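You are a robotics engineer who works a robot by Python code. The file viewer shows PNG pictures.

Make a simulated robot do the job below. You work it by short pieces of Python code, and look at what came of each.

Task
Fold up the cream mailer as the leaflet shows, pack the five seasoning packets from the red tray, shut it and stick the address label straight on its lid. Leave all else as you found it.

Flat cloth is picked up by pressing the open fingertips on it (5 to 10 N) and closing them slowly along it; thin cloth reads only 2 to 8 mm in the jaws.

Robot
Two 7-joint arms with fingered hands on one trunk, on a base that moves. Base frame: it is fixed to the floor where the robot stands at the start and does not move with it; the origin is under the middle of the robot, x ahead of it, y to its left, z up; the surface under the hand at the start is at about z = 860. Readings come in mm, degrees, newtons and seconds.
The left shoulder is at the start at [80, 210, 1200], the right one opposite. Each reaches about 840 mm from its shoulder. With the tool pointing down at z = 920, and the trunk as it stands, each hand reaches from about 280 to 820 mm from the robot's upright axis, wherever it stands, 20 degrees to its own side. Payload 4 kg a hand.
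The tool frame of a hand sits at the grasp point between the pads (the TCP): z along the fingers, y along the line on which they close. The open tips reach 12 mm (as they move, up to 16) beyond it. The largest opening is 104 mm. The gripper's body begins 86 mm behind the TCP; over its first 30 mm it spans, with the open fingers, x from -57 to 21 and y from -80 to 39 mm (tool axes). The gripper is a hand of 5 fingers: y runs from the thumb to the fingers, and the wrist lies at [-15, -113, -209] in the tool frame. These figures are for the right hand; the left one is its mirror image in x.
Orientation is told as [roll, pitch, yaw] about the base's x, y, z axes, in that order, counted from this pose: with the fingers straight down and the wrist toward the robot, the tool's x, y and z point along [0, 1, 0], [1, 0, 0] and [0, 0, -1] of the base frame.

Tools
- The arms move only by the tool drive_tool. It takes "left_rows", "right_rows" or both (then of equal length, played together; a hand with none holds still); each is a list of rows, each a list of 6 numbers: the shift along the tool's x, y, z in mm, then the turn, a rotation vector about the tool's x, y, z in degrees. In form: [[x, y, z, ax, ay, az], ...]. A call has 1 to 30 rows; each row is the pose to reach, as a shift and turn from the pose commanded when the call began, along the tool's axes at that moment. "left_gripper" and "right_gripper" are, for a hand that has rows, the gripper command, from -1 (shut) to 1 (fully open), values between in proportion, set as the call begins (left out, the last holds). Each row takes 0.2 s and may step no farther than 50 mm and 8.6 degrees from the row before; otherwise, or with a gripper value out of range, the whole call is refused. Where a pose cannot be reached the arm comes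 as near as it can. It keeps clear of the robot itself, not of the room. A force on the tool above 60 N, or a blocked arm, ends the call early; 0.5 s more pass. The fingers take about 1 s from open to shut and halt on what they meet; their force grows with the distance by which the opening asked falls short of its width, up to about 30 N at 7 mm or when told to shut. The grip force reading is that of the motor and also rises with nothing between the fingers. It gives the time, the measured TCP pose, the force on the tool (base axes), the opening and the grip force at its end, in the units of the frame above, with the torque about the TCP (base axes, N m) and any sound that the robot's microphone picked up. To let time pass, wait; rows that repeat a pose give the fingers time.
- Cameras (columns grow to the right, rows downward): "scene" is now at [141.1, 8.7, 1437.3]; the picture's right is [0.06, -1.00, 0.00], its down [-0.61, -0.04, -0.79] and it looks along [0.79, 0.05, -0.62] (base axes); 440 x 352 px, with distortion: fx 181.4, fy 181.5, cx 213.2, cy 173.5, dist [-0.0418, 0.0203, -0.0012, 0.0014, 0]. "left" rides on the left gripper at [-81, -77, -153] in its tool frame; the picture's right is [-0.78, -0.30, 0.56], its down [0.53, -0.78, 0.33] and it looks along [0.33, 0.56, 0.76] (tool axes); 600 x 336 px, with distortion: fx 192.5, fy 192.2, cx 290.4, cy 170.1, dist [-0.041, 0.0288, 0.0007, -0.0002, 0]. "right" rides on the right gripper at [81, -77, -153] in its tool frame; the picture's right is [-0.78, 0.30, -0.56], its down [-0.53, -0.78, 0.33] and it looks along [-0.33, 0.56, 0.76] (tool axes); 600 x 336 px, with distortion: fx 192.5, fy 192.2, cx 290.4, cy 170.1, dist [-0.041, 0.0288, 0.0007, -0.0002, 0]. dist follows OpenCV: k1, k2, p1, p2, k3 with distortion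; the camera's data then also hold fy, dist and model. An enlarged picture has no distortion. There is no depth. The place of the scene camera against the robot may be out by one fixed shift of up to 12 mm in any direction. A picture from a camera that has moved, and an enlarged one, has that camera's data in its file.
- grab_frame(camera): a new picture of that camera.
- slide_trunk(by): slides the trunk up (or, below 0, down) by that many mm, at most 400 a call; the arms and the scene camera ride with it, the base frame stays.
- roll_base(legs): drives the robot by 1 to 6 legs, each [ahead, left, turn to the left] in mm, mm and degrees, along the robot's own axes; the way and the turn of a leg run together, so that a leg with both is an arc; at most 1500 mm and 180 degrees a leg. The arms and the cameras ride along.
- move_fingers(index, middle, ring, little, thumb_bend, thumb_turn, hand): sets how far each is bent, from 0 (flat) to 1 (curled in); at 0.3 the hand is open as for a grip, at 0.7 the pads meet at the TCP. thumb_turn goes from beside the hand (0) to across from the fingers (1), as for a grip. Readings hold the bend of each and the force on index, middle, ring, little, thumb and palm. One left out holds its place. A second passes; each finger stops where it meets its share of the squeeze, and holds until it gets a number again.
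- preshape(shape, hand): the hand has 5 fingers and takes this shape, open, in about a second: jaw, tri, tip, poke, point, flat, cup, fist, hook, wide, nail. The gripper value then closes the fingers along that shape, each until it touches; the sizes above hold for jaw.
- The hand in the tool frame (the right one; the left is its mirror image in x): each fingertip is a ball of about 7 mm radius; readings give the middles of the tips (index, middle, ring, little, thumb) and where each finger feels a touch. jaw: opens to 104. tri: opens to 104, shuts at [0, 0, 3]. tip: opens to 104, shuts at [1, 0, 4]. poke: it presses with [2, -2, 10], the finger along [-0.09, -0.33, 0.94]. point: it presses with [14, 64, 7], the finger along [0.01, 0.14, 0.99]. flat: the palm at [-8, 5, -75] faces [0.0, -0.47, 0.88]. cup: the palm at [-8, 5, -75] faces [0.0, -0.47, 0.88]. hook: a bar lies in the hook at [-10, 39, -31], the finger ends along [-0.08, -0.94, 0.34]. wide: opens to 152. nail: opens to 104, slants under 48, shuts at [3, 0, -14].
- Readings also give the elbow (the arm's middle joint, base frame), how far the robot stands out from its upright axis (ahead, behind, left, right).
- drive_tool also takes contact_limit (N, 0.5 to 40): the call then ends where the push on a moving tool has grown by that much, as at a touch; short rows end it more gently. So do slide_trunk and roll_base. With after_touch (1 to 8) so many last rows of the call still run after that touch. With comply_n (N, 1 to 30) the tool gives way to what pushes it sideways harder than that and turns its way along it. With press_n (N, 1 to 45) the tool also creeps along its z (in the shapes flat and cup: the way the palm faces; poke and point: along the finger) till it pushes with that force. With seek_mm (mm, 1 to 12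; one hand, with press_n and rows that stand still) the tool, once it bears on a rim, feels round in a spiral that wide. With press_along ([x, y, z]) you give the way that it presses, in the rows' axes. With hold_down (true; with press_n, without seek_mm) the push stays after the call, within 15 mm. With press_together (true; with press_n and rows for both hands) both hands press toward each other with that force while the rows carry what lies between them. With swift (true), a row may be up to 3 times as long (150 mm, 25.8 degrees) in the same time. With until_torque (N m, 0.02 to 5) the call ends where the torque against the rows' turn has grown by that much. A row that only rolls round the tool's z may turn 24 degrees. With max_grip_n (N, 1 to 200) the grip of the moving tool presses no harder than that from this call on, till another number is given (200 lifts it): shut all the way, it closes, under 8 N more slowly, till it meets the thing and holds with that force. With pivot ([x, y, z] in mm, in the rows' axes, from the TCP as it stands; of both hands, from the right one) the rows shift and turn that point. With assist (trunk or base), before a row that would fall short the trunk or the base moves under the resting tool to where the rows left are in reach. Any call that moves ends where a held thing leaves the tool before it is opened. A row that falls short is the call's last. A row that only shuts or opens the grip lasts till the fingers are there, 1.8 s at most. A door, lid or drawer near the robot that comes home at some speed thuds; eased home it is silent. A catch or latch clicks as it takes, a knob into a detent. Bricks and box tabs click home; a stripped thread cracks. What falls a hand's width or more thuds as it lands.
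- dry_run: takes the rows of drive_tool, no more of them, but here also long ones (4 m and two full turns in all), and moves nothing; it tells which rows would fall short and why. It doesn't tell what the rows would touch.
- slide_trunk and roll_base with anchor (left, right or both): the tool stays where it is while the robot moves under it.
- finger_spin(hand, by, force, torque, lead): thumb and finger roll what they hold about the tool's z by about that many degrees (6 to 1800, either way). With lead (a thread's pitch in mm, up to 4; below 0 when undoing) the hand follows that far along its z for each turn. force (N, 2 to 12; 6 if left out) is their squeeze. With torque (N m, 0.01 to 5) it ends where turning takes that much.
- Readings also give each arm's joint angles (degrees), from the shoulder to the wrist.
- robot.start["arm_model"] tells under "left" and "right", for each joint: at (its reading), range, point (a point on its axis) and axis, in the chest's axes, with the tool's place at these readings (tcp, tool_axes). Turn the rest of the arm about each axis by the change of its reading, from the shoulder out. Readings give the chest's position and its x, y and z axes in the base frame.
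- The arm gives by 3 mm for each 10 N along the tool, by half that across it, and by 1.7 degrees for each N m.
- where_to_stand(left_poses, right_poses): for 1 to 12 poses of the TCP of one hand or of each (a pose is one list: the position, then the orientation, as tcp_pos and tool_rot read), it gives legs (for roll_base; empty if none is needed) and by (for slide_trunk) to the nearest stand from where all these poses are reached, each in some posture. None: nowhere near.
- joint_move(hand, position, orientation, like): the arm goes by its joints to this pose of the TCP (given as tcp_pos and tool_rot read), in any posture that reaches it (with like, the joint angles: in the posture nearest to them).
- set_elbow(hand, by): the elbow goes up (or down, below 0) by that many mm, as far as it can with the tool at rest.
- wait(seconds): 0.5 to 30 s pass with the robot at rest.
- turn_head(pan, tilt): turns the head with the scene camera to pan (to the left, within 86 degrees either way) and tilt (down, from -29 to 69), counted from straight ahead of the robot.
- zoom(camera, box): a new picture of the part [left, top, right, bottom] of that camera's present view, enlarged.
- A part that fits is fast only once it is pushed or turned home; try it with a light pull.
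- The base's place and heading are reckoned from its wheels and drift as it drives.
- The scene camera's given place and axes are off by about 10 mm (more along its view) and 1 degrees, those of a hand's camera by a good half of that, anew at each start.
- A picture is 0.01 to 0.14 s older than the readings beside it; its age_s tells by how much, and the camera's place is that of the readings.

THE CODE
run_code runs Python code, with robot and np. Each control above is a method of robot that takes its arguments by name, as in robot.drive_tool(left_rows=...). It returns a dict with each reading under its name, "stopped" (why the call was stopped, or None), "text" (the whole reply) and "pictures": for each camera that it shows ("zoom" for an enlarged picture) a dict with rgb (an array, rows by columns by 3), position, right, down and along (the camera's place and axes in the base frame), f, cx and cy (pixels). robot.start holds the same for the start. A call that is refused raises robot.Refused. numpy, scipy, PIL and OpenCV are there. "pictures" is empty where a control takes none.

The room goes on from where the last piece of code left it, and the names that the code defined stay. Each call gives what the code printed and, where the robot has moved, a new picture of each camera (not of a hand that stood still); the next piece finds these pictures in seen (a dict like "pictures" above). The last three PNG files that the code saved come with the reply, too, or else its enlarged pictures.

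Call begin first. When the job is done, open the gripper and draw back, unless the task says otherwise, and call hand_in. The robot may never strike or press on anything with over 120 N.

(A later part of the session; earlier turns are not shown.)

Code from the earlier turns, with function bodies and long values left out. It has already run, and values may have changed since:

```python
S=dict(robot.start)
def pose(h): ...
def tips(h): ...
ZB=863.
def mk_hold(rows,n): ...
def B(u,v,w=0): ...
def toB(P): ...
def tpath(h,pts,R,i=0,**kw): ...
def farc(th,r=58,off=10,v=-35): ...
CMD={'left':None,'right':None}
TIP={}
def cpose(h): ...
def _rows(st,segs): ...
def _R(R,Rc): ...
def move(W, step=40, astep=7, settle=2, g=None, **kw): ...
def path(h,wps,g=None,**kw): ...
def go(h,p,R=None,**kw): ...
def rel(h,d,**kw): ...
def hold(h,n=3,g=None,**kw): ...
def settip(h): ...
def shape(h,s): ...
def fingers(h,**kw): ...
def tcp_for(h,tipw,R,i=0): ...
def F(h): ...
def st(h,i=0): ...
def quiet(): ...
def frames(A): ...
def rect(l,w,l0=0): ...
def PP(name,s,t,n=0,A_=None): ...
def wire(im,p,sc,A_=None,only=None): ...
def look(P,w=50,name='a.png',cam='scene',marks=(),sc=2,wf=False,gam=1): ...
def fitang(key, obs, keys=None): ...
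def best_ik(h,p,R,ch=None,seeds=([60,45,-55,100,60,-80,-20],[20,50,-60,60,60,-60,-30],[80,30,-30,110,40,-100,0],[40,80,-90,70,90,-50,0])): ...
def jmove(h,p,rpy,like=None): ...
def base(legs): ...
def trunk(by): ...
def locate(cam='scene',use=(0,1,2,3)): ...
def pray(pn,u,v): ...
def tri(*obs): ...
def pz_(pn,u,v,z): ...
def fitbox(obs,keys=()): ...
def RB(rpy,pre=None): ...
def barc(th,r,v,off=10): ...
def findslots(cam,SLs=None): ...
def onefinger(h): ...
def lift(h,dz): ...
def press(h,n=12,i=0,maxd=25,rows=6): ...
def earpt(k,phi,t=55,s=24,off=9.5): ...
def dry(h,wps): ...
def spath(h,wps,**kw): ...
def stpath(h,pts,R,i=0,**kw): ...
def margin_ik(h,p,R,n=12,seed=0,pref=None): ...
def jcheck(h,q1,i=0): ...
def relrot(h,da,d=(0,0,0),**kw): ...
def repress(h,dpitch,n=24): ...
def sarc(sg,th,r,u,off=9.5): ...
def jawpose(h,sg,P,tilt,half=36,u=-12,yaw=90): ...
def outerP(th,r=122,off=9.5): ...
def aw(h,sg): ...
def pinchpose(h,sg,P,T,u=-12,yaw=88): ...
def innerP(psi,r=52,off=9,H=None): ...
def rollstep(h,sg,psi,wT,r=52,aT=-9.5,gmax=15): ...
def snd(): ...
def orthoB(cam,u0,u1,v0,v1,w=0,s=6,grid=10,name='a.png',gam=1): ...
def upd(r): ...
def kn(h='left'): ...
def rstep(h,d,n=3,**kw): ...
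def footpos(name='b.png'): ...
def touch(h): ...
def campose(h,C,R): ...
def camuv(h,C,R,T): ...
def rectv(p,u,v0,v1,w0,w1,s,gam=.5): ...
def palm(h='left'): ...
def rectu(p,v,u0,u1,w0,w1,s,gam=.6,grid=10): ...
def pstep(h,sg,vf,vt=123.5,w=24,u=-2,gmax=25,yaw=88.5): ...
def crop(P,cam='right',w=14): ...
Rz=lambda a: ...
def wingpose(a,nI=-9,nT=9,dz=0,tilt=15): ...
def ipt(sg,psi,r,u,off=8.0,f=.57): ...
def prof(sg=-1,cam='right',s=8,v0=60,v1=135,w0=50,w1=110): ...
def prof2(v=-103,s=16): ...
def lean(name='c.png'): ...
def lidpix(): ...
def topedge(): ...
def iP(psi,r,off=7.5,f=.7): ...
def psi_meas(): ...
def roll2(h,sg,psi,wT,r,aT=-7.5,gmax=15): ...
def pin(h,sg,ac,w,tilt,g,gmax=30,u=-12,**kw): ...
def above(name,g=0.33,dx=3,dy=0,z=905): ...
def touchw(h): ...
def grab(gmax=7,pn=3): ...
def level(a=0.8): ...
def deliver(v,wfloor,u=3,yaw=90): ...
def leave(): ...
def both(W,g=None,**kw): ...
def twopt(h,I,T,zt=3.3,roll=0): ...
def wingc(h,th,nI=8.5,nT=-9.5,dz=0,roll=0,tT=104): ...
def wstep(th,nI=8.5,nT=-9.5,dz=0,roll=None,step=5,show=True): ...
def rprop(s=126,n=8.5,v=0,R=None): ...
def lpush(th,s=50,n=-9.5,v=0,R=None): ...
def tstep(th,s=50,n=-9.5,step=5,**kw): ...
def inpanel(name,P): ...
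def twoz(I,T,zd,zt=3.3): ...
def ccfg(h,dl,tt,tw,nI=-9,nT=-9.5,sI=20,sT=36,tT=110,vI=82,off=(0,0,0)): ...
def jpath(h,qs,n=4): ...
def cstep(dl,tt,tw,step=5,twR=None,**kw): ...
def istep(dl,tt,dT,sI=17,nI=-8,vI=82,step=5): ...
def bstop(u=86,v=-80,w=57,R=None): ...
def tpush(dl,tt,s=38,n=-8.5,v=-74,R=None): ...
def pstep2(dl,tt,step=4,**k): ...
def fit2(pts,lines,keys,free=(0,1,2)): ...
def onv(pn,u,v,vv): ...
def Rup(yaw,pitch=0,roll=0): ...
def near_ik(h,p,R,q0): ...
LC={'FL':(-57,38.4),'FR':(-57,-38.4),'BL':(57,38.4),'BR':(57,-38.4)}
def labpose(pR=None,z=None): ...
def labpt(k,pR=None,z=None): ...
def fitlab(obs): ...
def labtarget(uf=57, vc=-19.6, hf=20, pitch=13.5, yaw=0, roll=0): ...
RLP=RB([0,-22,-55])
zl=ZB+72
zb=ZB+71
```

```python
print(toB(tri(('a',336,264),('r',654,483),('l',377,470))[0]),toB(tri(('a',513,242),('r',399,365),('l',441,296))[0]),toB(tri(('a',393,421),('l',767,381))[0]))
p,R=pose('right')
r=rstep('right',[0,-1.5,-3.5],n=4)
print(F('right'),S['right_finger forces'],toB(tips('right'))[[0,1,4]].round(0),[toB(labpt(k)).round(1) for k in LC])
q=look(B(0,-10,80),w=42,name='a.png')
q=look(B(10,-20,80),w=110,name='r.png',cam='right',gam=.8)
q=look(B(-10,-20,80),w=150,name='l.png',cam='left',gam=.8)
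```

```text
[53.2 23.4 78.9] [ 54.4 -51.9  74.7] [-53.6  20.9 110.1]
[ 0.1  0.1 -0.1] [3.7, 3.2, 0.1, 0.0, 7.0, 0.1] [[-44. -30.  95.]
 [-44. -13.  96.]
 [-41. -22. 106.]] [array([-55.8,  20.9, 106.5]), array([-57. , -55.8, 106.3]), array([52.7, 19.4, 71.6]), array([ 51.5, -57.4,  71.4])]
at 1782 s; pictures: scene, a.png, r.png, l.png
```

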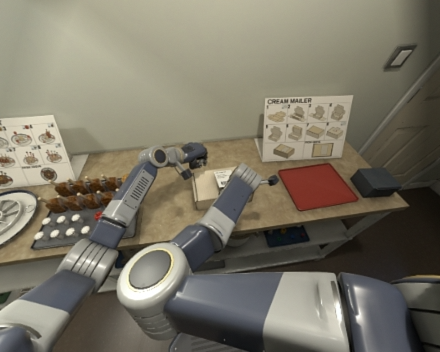

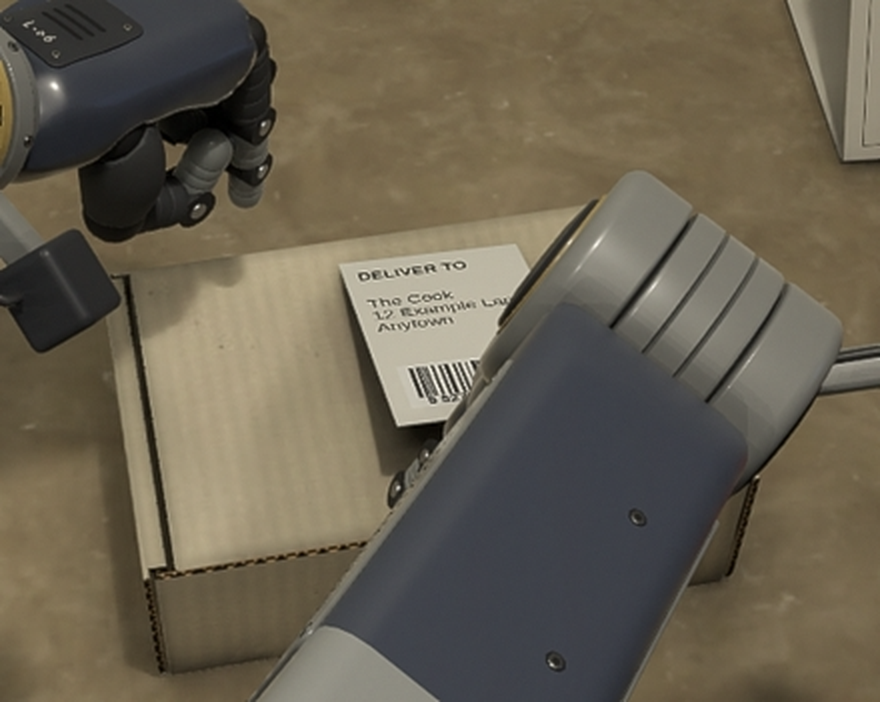

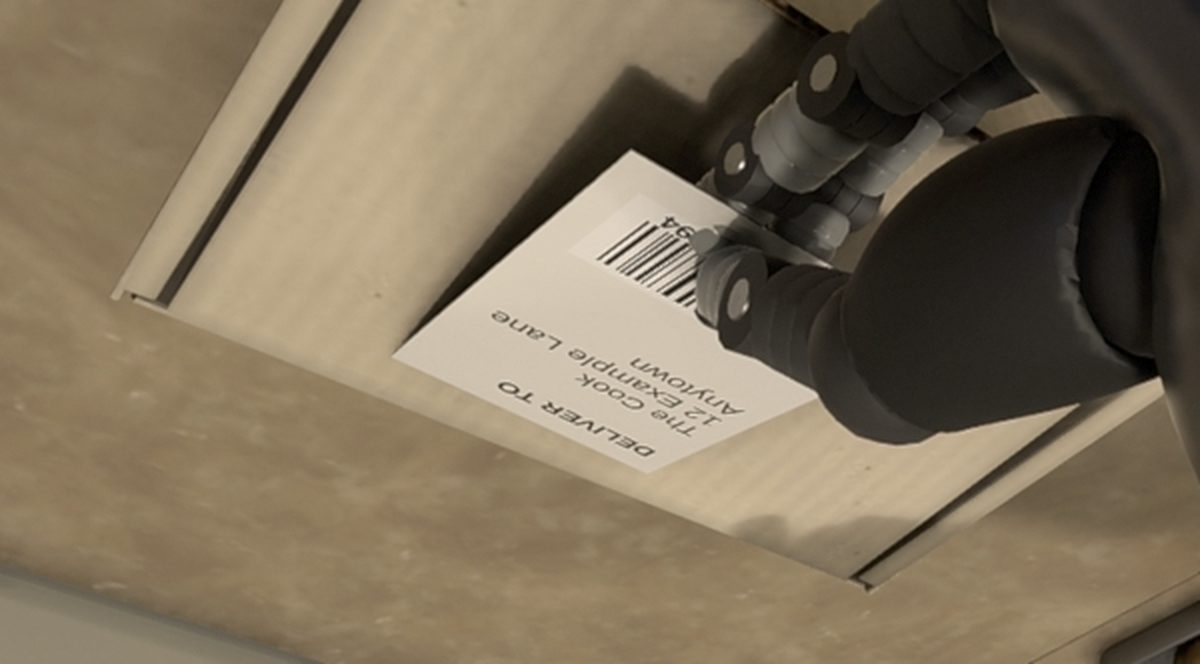

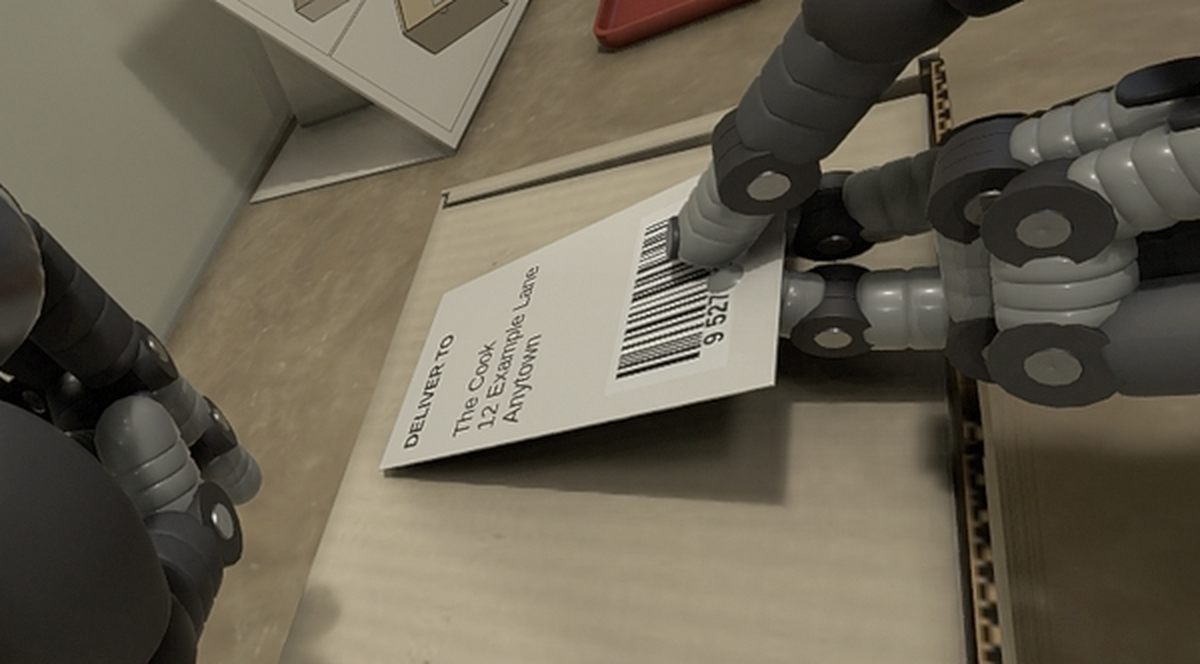

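```python
print(toB(tri(('a',339,265),('r',648,474),('l',381,469))[0]),toB(tri(('a',515,243),('r',392,356),('l',443,294))[0]),toB(tri(('a',397,426),('l',775,385))[0]))
both({'left':[tcp_for('left',B(46,-16,112),RLP,0),tcp_for('left',B(46,-17,92),RLP,0)]},step=12)
both({'left':[tcp_for('left',B(46,-17,86),RLP,0)]},step=3)
print(toB(tips('left'))[0],S['left_finger forces'],F('left'))
q=look(B(35,-20,80),w=70,name='r.png',cam='right',gam=.8)
```

```text
[53.6 22.  77.2] [ 54.8 -53.5  73.4] [-54.   19.6 107.1]
[ 46.7 -15.7  84.9] [0.0, 0.0, 0.1, 0.0, 0.0, 0.0] [-0.1  0.1 -0.1]
at 1786 s; pictures: scene, left, r.png
```

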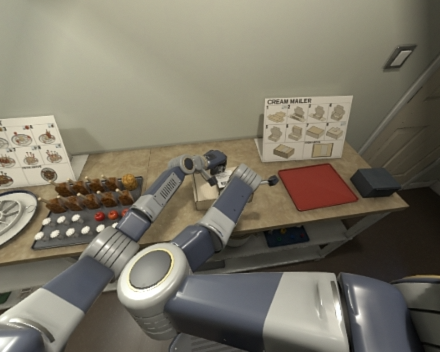

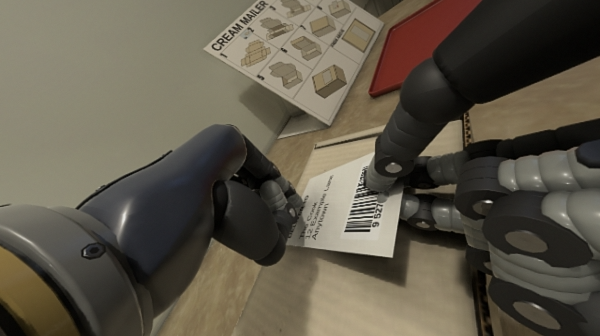

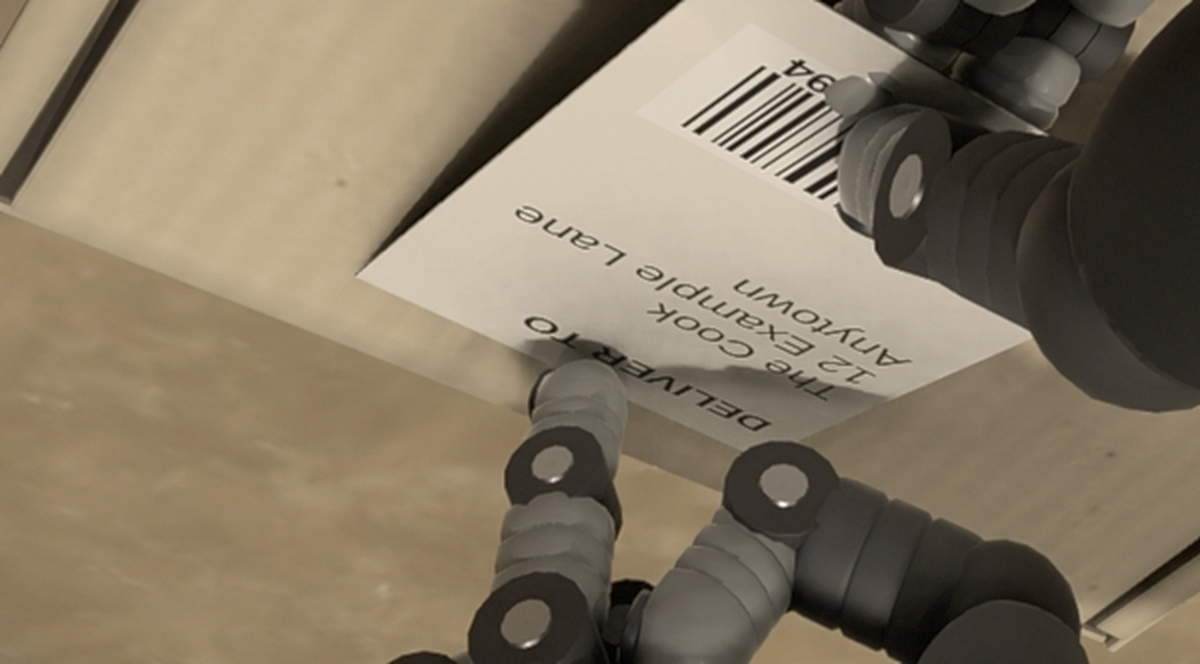

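```python
r=upd(robot.drive_tool(left_rows=[[0]*6]*8,press_n=2.5,hold_down=True)); CMD['left']=None
print(r['stopped'],toB(tips('left'))[0],S['left_finger forces'],F('left'),F('right'),S['right_finger forces'],S['right_bend'])
q=look(B(15,-20,80),w=110,name='r.png',cam='right',gam=.8)
q=look(B(0,-10,80),w=42,name='a.png')
```

```text
None [ 48.1 -17.2  78.4] [2.4, 0.0, 0.1, 0.1, 0.0, 0.0] [0.  0.1 1.2] [-0.1  0.  -0.1] [3.3, 3.8, 0.0, 0.0, 6.8, 0.0] [0.7, 0.71, 1.0, 1.0, 0.69, 1.0]
at 1788 s; pictures: scene, left, r.png, a.png
```

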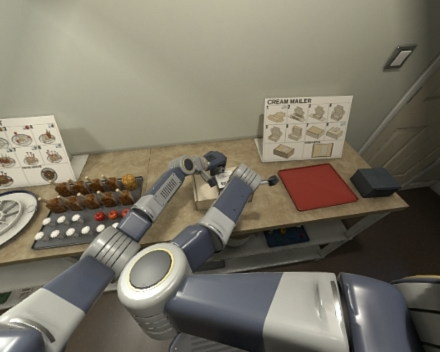

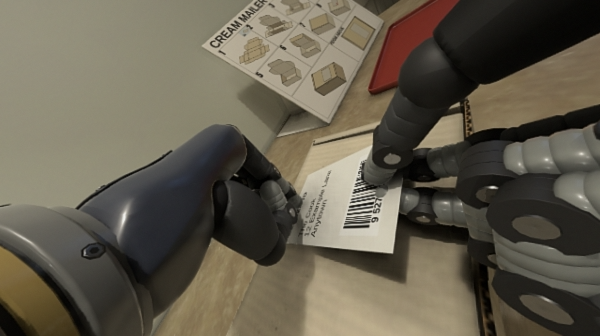

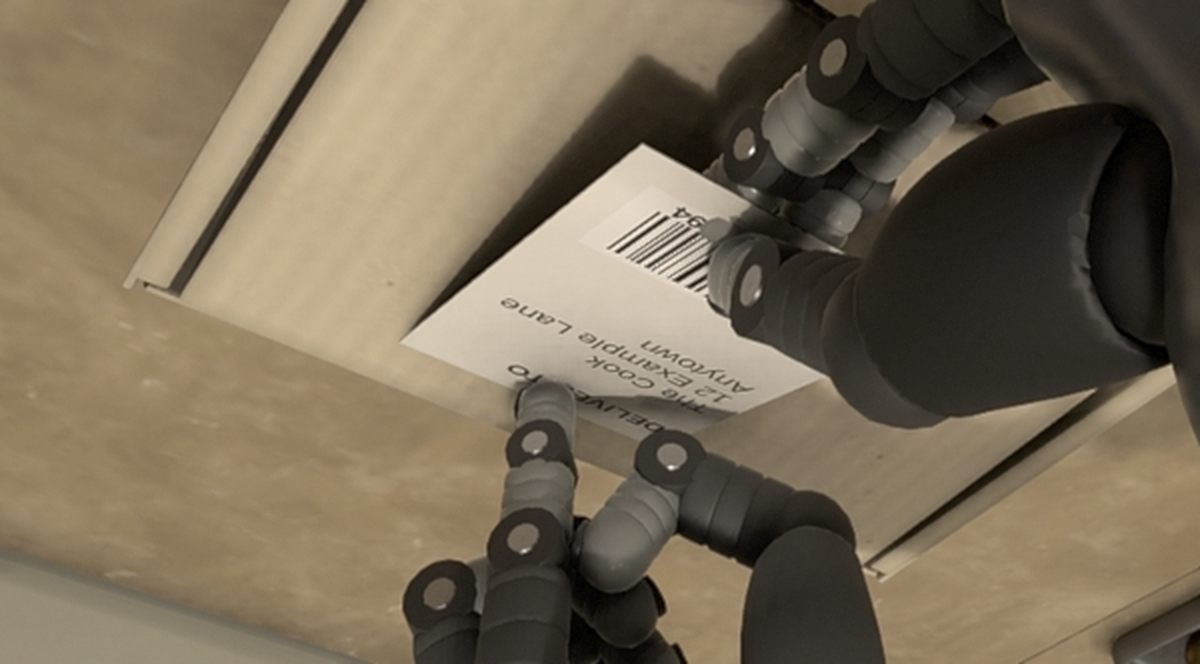

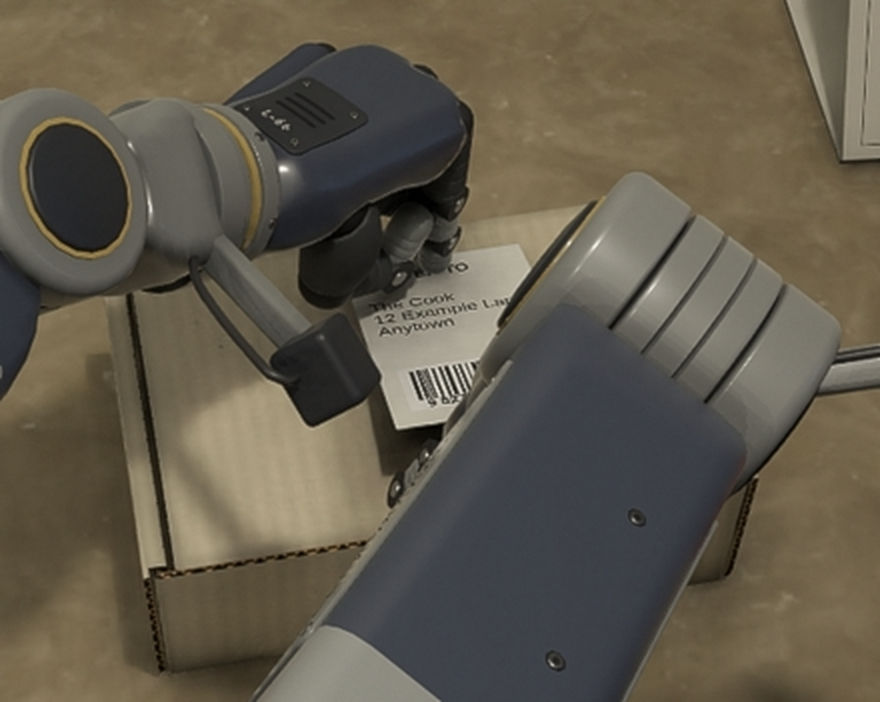

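```python
r=upd(robot.move_fingers(thumb_bend=0.57,hand='right'))
print(r['stopped'],S['right_fingertips'],S['right_finger forces'],S['left_finger forces'],F('left'),F('right'),S.get('left_still pressing with'))
q=look(B(15,-20,80),w=110,name='r.png',cam='right',gam=.8)
q=look(B(-10,-20,80),w=170,name='l.png',cam='left',gam=.8)
```

```text
None [[9.3, 2.1, 4.3], [-9.4, 4.2, 4.1], [-25.5, -3.9, -66.2], [-36.0, -5.3, -71.4], [-1.1, -24.5, 3.4]] [0.2, 0.1, 0.0, 0.0, 0.0, 0.1] [2.4, 0.1, 0.1, 0.1, 0.1, 0.0] [-0.3  0.   2.4] [-0.   0.1 -0.2] 2.5
at 1790 s; pictures: scene, right, r.png, l.png
```

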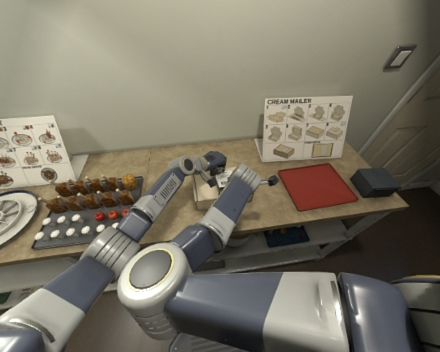

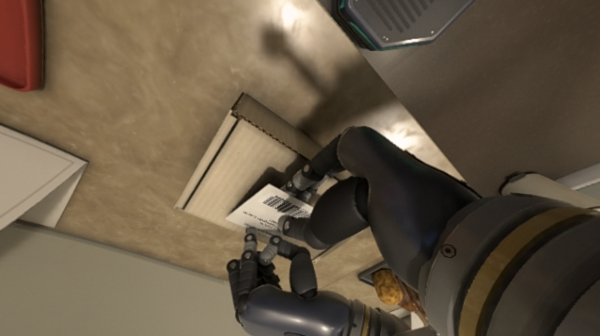

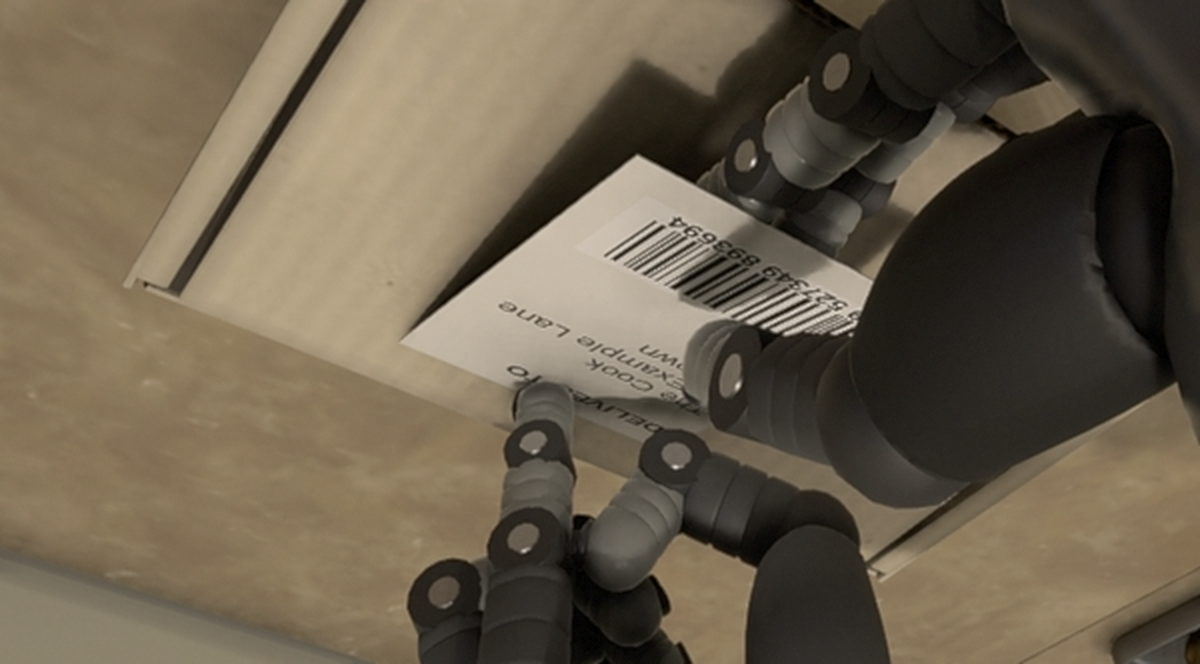

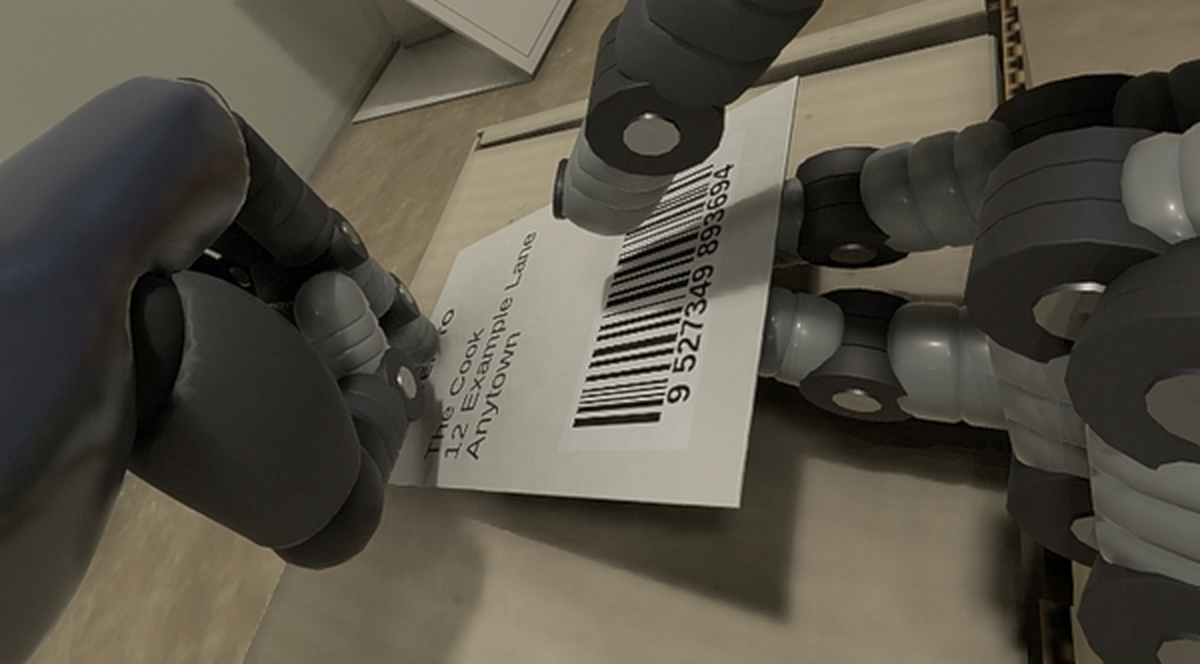

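```python
CMD['right']=None; p,R=pose('right'); ub=B(1,0)-B(0,0)
r=both({'right':[(p-12*ub+[0,0,1],R),(p-24*ub+[0,0,0],R),(p-36*ub+[0,0,1],R)]},step=1.5)
print(F('right'),S['right_finger forces'],S['left_finger forces'],F('left'),toB(tips('left'))[0],snd())
q=look(B(0,-20,72),w=110,name='r.png',cam='right',gam=.8)
q=look(B(-10,-20,72),w=170,name='l.png',cam='left',gam=.8)
q=look(B(0,-10,80),w=42,name='a.png')
```

```text
[-0.   0.2  0.2] [0.1, 0.0, 0.1, 0.0, 0.0, 0.0] [1.8, 0.0, 0.0, 0.0, 0.0, 0.0] [-0.6  1.   2.4] [ 47.2 -18.3  77.1] []
at 1796 s; pictures: scene, right, r.png, l.png, a.png
```

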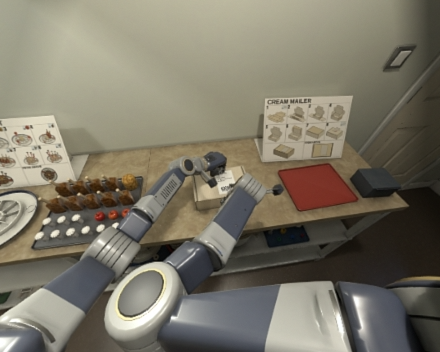

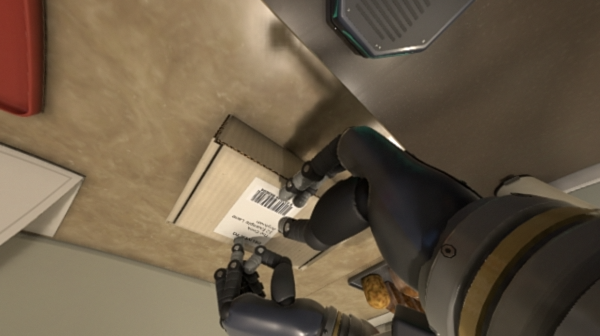

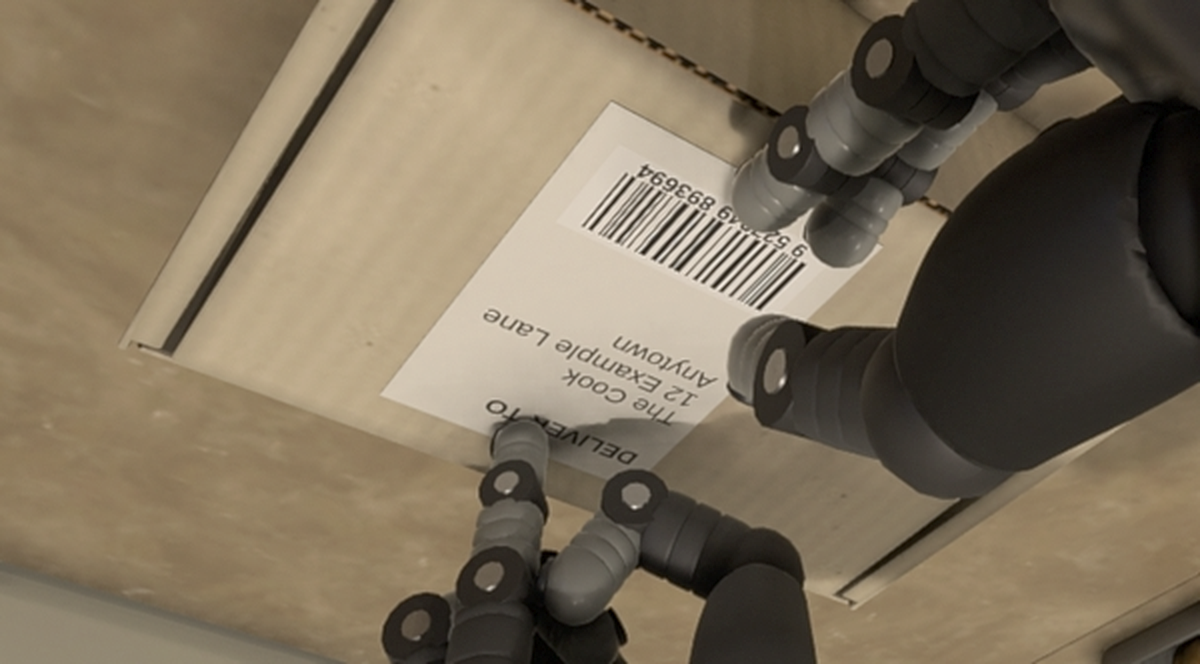

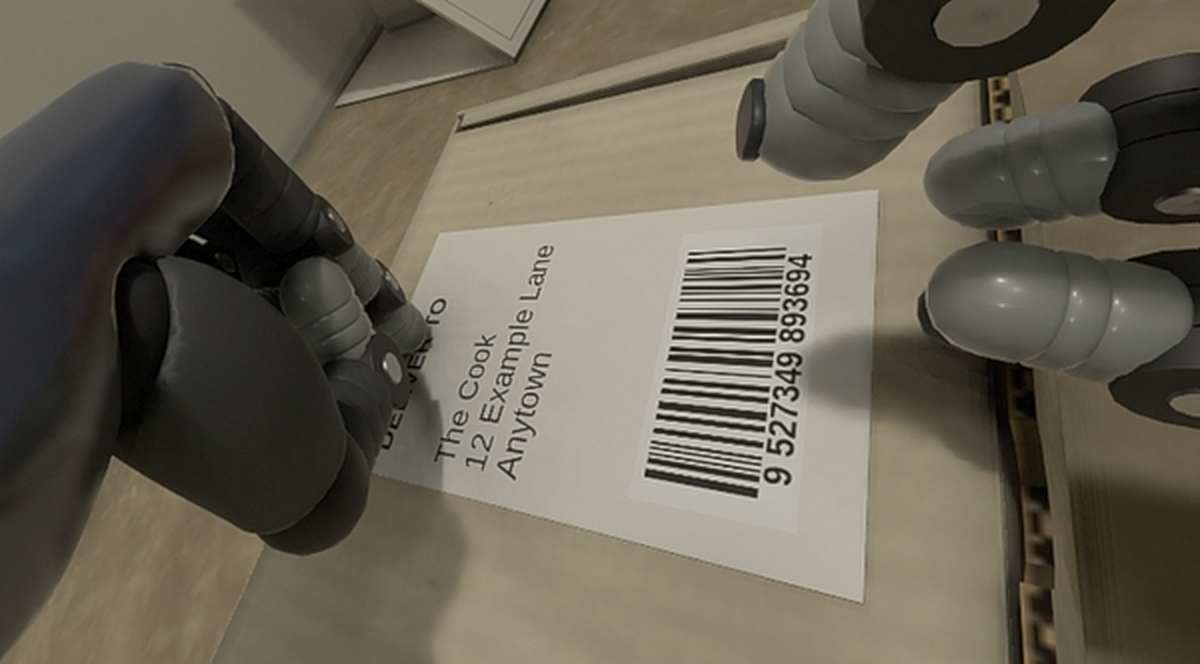

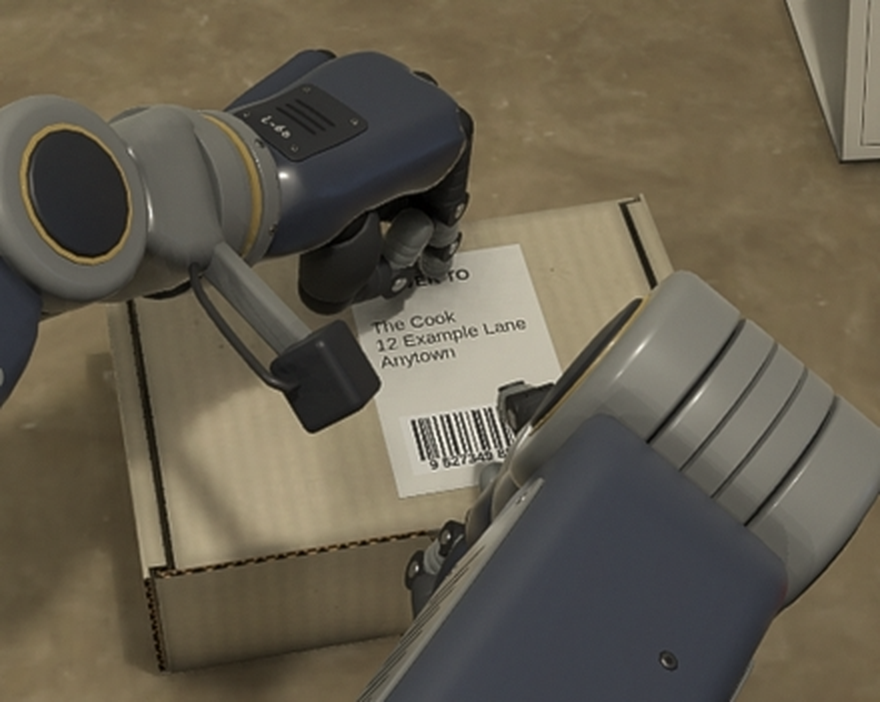

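```python
p,R=cpose('right')
both({'right':[(p-30*ub+[0,0,20],R),(p-50*ub+[0,-150,70],Rup(0,15))]},step=15)
rstep('left',[0,0,12]); print(F('left'),toB(tips('left'))[0])
CMD['left']=None
both({'left':[tcp_for('left',B(46,-17,120),RLP,0),tcp_for('left',B(30,170,190),RLP,0)]},step=20)
q=look(B(0,0,70),w=42,name='a.png')
q=look(B(0,0,70),w=110,name='l.png',cam='left',gam=.8)
```

```text
[-0.4  0.  -0.1] [ 47.6 -16.5  87.4]
at 1803 s; pictures: scene, right, left, a.png, l.png
```

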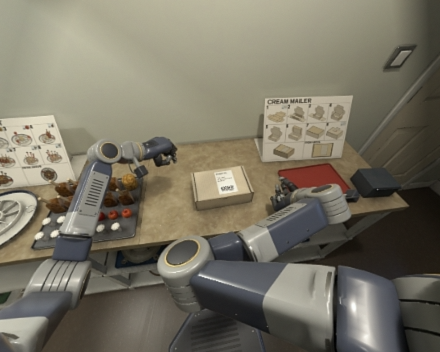

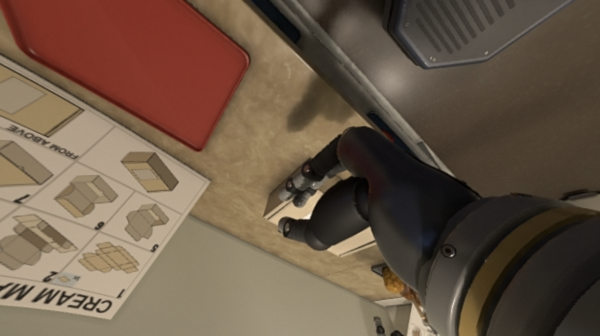

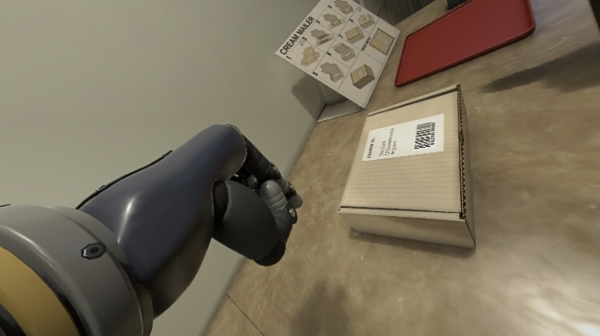

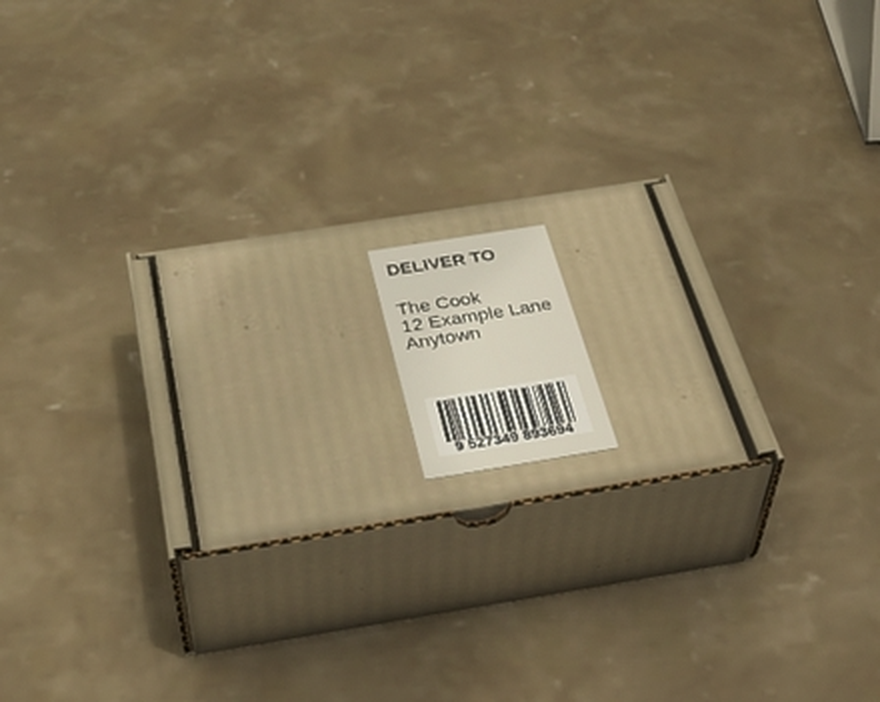

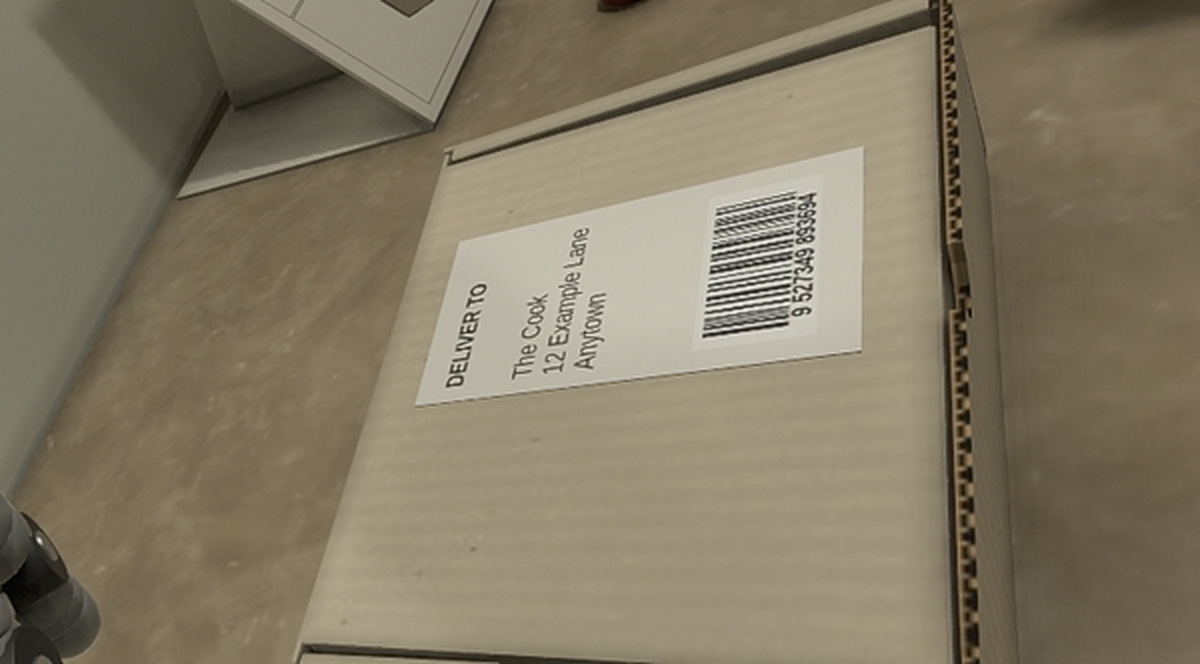

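```python
def onlid(pn,u,v):
    w=69
    for i in range(3):
        P=toB(pz_(pn,u,v,ZB+w)); w=68.5+P[0]*4.5/147
    return P[:2]
def report(pn,lab,box):
    L_=np.array([onlid(pn,*x) for x in lab]); Bx=np.array([toB(pz_(pn,*x,ZB+69.5))[:2] for x in box])
    def ang(Q):
        a=(Q[0]-Q[2])+(Q[1]-Q[3]); b=(Q[0]-Q[1])+(Q[2]-Q[3]); return np.degrees([np.arctan2(a[1],a[0]),np.arctan2(-b[0],b[1])])
    print(pn,'label',L_.round(1).tolist(),'centre offset',(L_.mean(0)-Bx.mean(0)).round(1),'skew',(ang(L_)-ang(Bx)).round(2),'box',Bx.round(1).tolist())
report('a',[(368,251),(545,225),(424,478),(619,447)],[(126,253),(671,175),(168,555),(784,455)])
print([onlid('l',*x).round(1) for x in [(415,406),(458,241),(862,352),(863,147)]],[onlid('l',*x).round(1) for x in [(302,648),(448,163),(950,640),(937,27)]])
orthoB('scene',-90,90,-130,130,w=69,s=4.4,grid=20,name='b.png');
```

```text
a label [[57.7, 18.6], [58.0, -58.1], [-57.2, 18.3], [-57.1, -58.9]] centre offset [ -0.6 -19.8] skew [0.2 0. ] box [[76.5, 119.0], [76.9, -119.4], [-75.0, 118.7], [-74.4, -119.3]]
[array([55. , 18.5]), array([ 56.6, -59.3]), array([-60.7,  18.6]), array([-59.6, -58.5])] [array([ 69.3, 109.4]), array([  70.7, -108. ]), array([-75.8,  98.3]), array([ -75.9, -104.1])]
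at 1803 s; pictures: b.png
```

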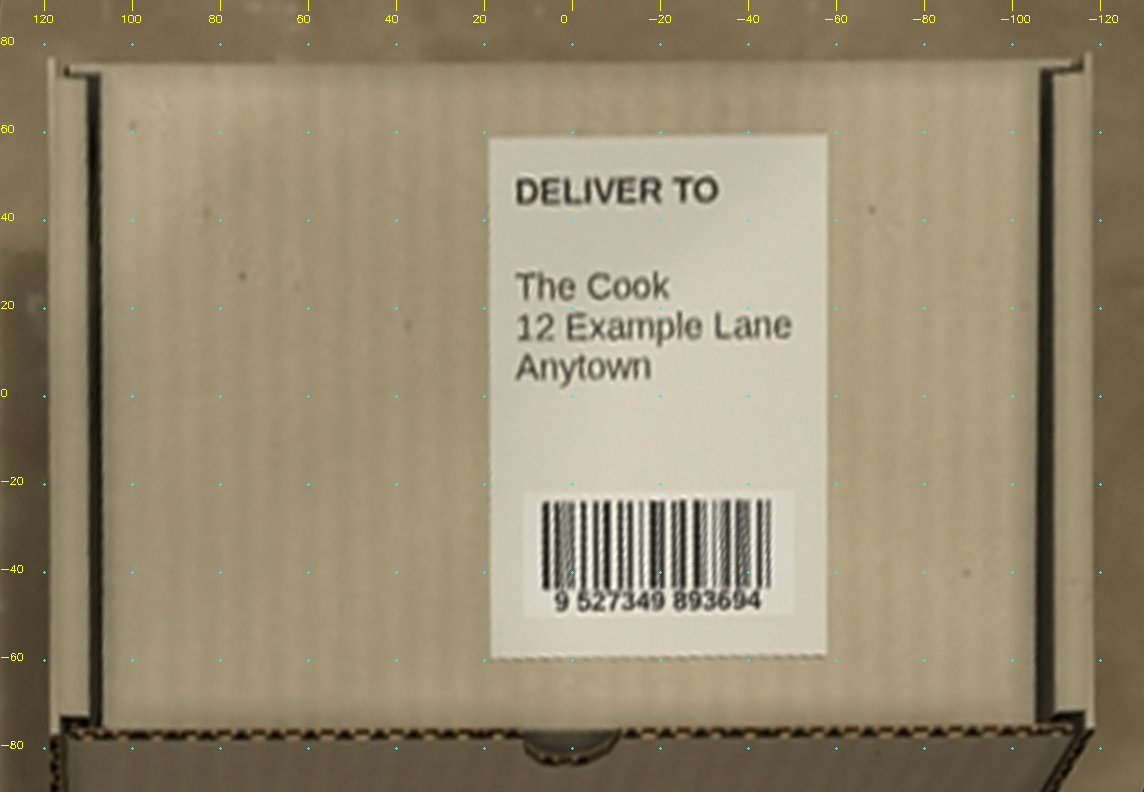

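```python
shape('left','jaw')
RJ=RB([0,-3,-40])
both({'left':[(B(0,-20,150),RJ)]},g={'left':-1},step=25,max_grip_n=200)
move({'left':[cpose('left')]},settle=5); settip('left'); print(TIP['left'])
def dab(u,v,n=6):
    both({'left':[(B(u,v,100),RJ),(B(u,v,83),RJ)]},step=10)
    r=upd(robot.drive_tool(left_rows=[[0]*6]*10,press_n=n)); CMD['left']=None
    print((u,v),r['stopped'],toB(tips('left'))[[0,1,2,4]].round(0).tolist(),S['left_finger forces'],F('left'))
    rstep('left',[0,0,18]); CMD['left']=None
dab(0,-24,5)
both({'left':[(B(10,110,160),RJ)]},step=20)
q=look(B(0,0,70),w=42,name='a.png')
```

```text
[[ -7.1   4.9   4.3]
 [  9.    1.4   3.4]
 [ 28.3   4.1   1.1]
 [ 42.2   5.3 -11.8]
 [ -0.4   1.1   1.3]]
(0, -24) None [[2.0, -32.0, 77.0], [11.0, -19.0, 77.0], [25.0, -5.0, 80.0], [4.0, -25.0, 80.0]] [0.0, 0.0, 0.0, 0.0, 0.1, 0.0] [-0.5  0.5  4.4]
at 1817 s; pictures: scene, left, a.png
```

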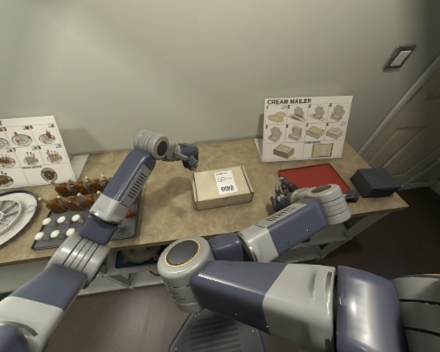

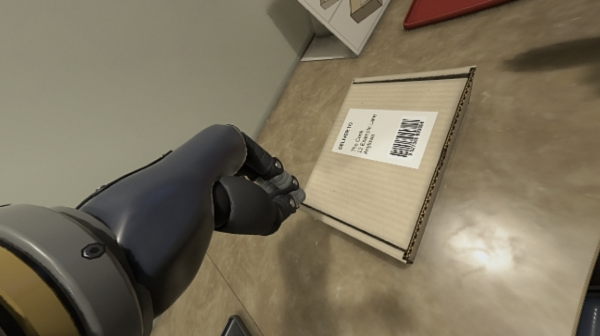

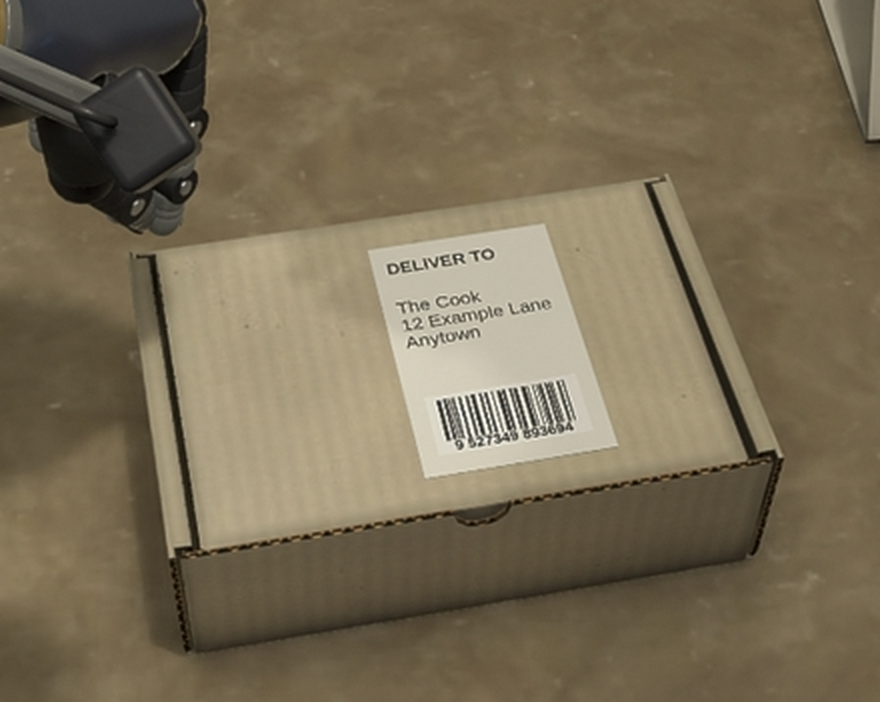

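```python
for u,v in ((38,0),(38,-40),(-5,-40),(-48,-40),(-48,0),(-5,0),(-25,-19),(18,-19)): dab(u,v,7)
both({'left':[(B(10,60,140),RJ),(B(10,150,170),RJ)]},step=20)
q=look(B(0,0,70),w=42,name='a.png')
print(snd())
```

```text
(38, 0) None [[39.0, -9.0, 78.0], [48.0, 4.0, 79.0], [62.0, 18.0, 81.0], [41.0, -2.0, 82.0]] [0.1, 0.0, 0.1, 0.0, 0.0, 0.0] [-1.4  1.2  5.9]
(38, -40) None [[39.0, -48.0, 77.0], [47.0, -34.0, 78.0], [62.0, -21.0, 80.0], [41.0, -41.0, 81.0]] [0.0, 0.0, 0.0, 0.0, 0.0, 0.0] [-0.7  1.4  5.9]
(-5, -40) None [[-8.0, -45.0, 77.0], [1.0, -32.0, 77.0], [15.0, -19.0, 80.0], [-5.0, -38.0, 80.0]] [0.1, 0.0, 0.0, 0.0, 0.0, 0.0] [-0.4  0.9  5.9]
(-48, -40) None [[-53.0, -50.0, 74.0], [-44.0, -37.0, 74.0], [-29.0, -24.0, 77.0], [-50.0, -43.0, 77.0]] [0.1, 0.1, 0.0, 0.0, 0.1, 0.1] [-0.4  1.5  5.5]
(-48, 0) None [[-48.0, -8.0, 75.0], [-39.0, 6.0, 75.0], [-24.0, 19.0, 78.0], [-45.0, -0.0, 79.0]] [0.0, 0.0, 0.0, 0.0, 0.0, 0.1] [-0.9  0.7  5.2]
(-5, 0) None [[-8.0, -6.0, 76.0], [0.0, 7.0, 77.0], [15.0, 21.0, 80.0], [-6.0, 1.0, 80.0]] [0.1, 0.0, 0.1, 0.0, 0.0, 0.0] [-1.2  0.9  5.8]
(-25, -19) None [[-27.0, -27.0, 76.0], [-17.0, -15.0, 76.0], [-3.0, -1.0, 79.0], [-24.0, -21.0, 80.0]] [0.1, 0.0, 0.1, 0.0, 0.0, 0.0] [-1.2  0.5  5.6]
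(18, -19) None [[19.0, -29.0, 79.0], [27.0, -15.0, 78.0], [42.0, -2.0, 81.0], [21.0, -22.0, 82.0]] [0.0, 0.0, 0.1, 0.0, 0.0, 0.1] [-0.3  1.4  5.8]
[]
at 1860 s; pictures: scene, left, a.png
```

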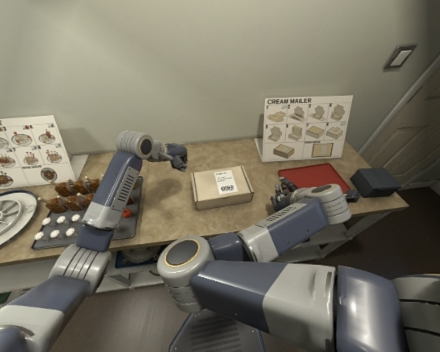

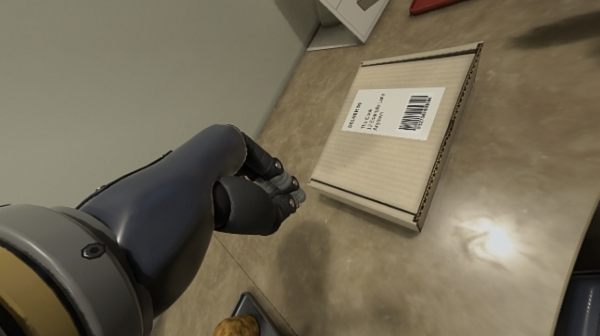

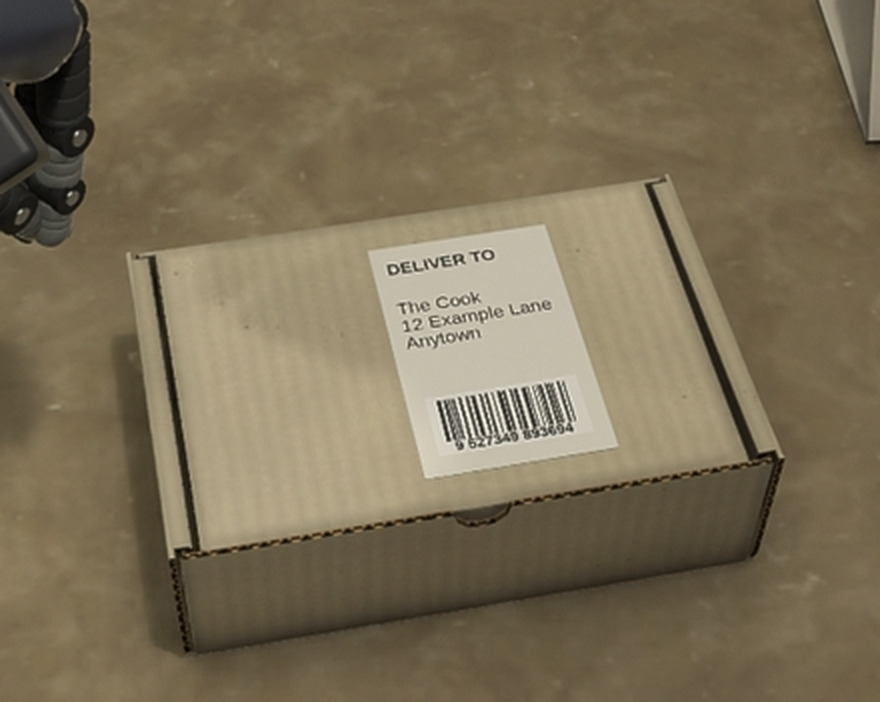

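```python
both({'left':[(B(10,120,200),RLP)]},step=20)
shape('left','poke')
both({'left':[tcp_for('left',B(0,-20,120),RLP,0),tcp_for('left',B(0,-20,80),RLP,0)]},step=12)
r=upd(robot.drive_tool(left_rows=[[0]*6]*14,press_n=5.5)); CMD['left']=None
print(toB(tips('left'))[0],S['left_finger forces'],F('left'))
r=upd(robot.drive_tool(left_rows=[[0]*6]*8,press_n=2)); print(toB(tips('left'))[0],S['left_finger forces'],F('left'))
r=upd(robot.drive_tool(left_rows=[[-x,0,0,0,0,0] for x in (1,2,3,4,5,6,6,6)],press_n=2)); print(toB(tips('left'))[0],S['left_finger forces'],F('left'))
rstep('left',[0,0,18]); CMD['left']=None
both({'left':[tcp_for('left',B(0,-20,130),RLP,0),tcp_for('left',B(30,170,190),RLP,0)]},step=20)
q=look(B(0,0,70),w=42,name='a.png')
```

```text
[  4.2 -20.2  75.5] [5.1, 0.1, 0.0, 0.0, 0.1, 0.0] [-1.1  0.7  3.9]
[  5.7 -21.5  77.1] [2.6, 0.0, 0.1, 0.0, 0.1, 0.0] [-0.6  0.1  2.6]
[ -1.4 -26.7  73.6] [2.3, 0.1, 0.0, 0.0, 0.0, 0.0] [0.3 0.8 2.4]
at 1880 s; pictures: scene, left, a.png
```

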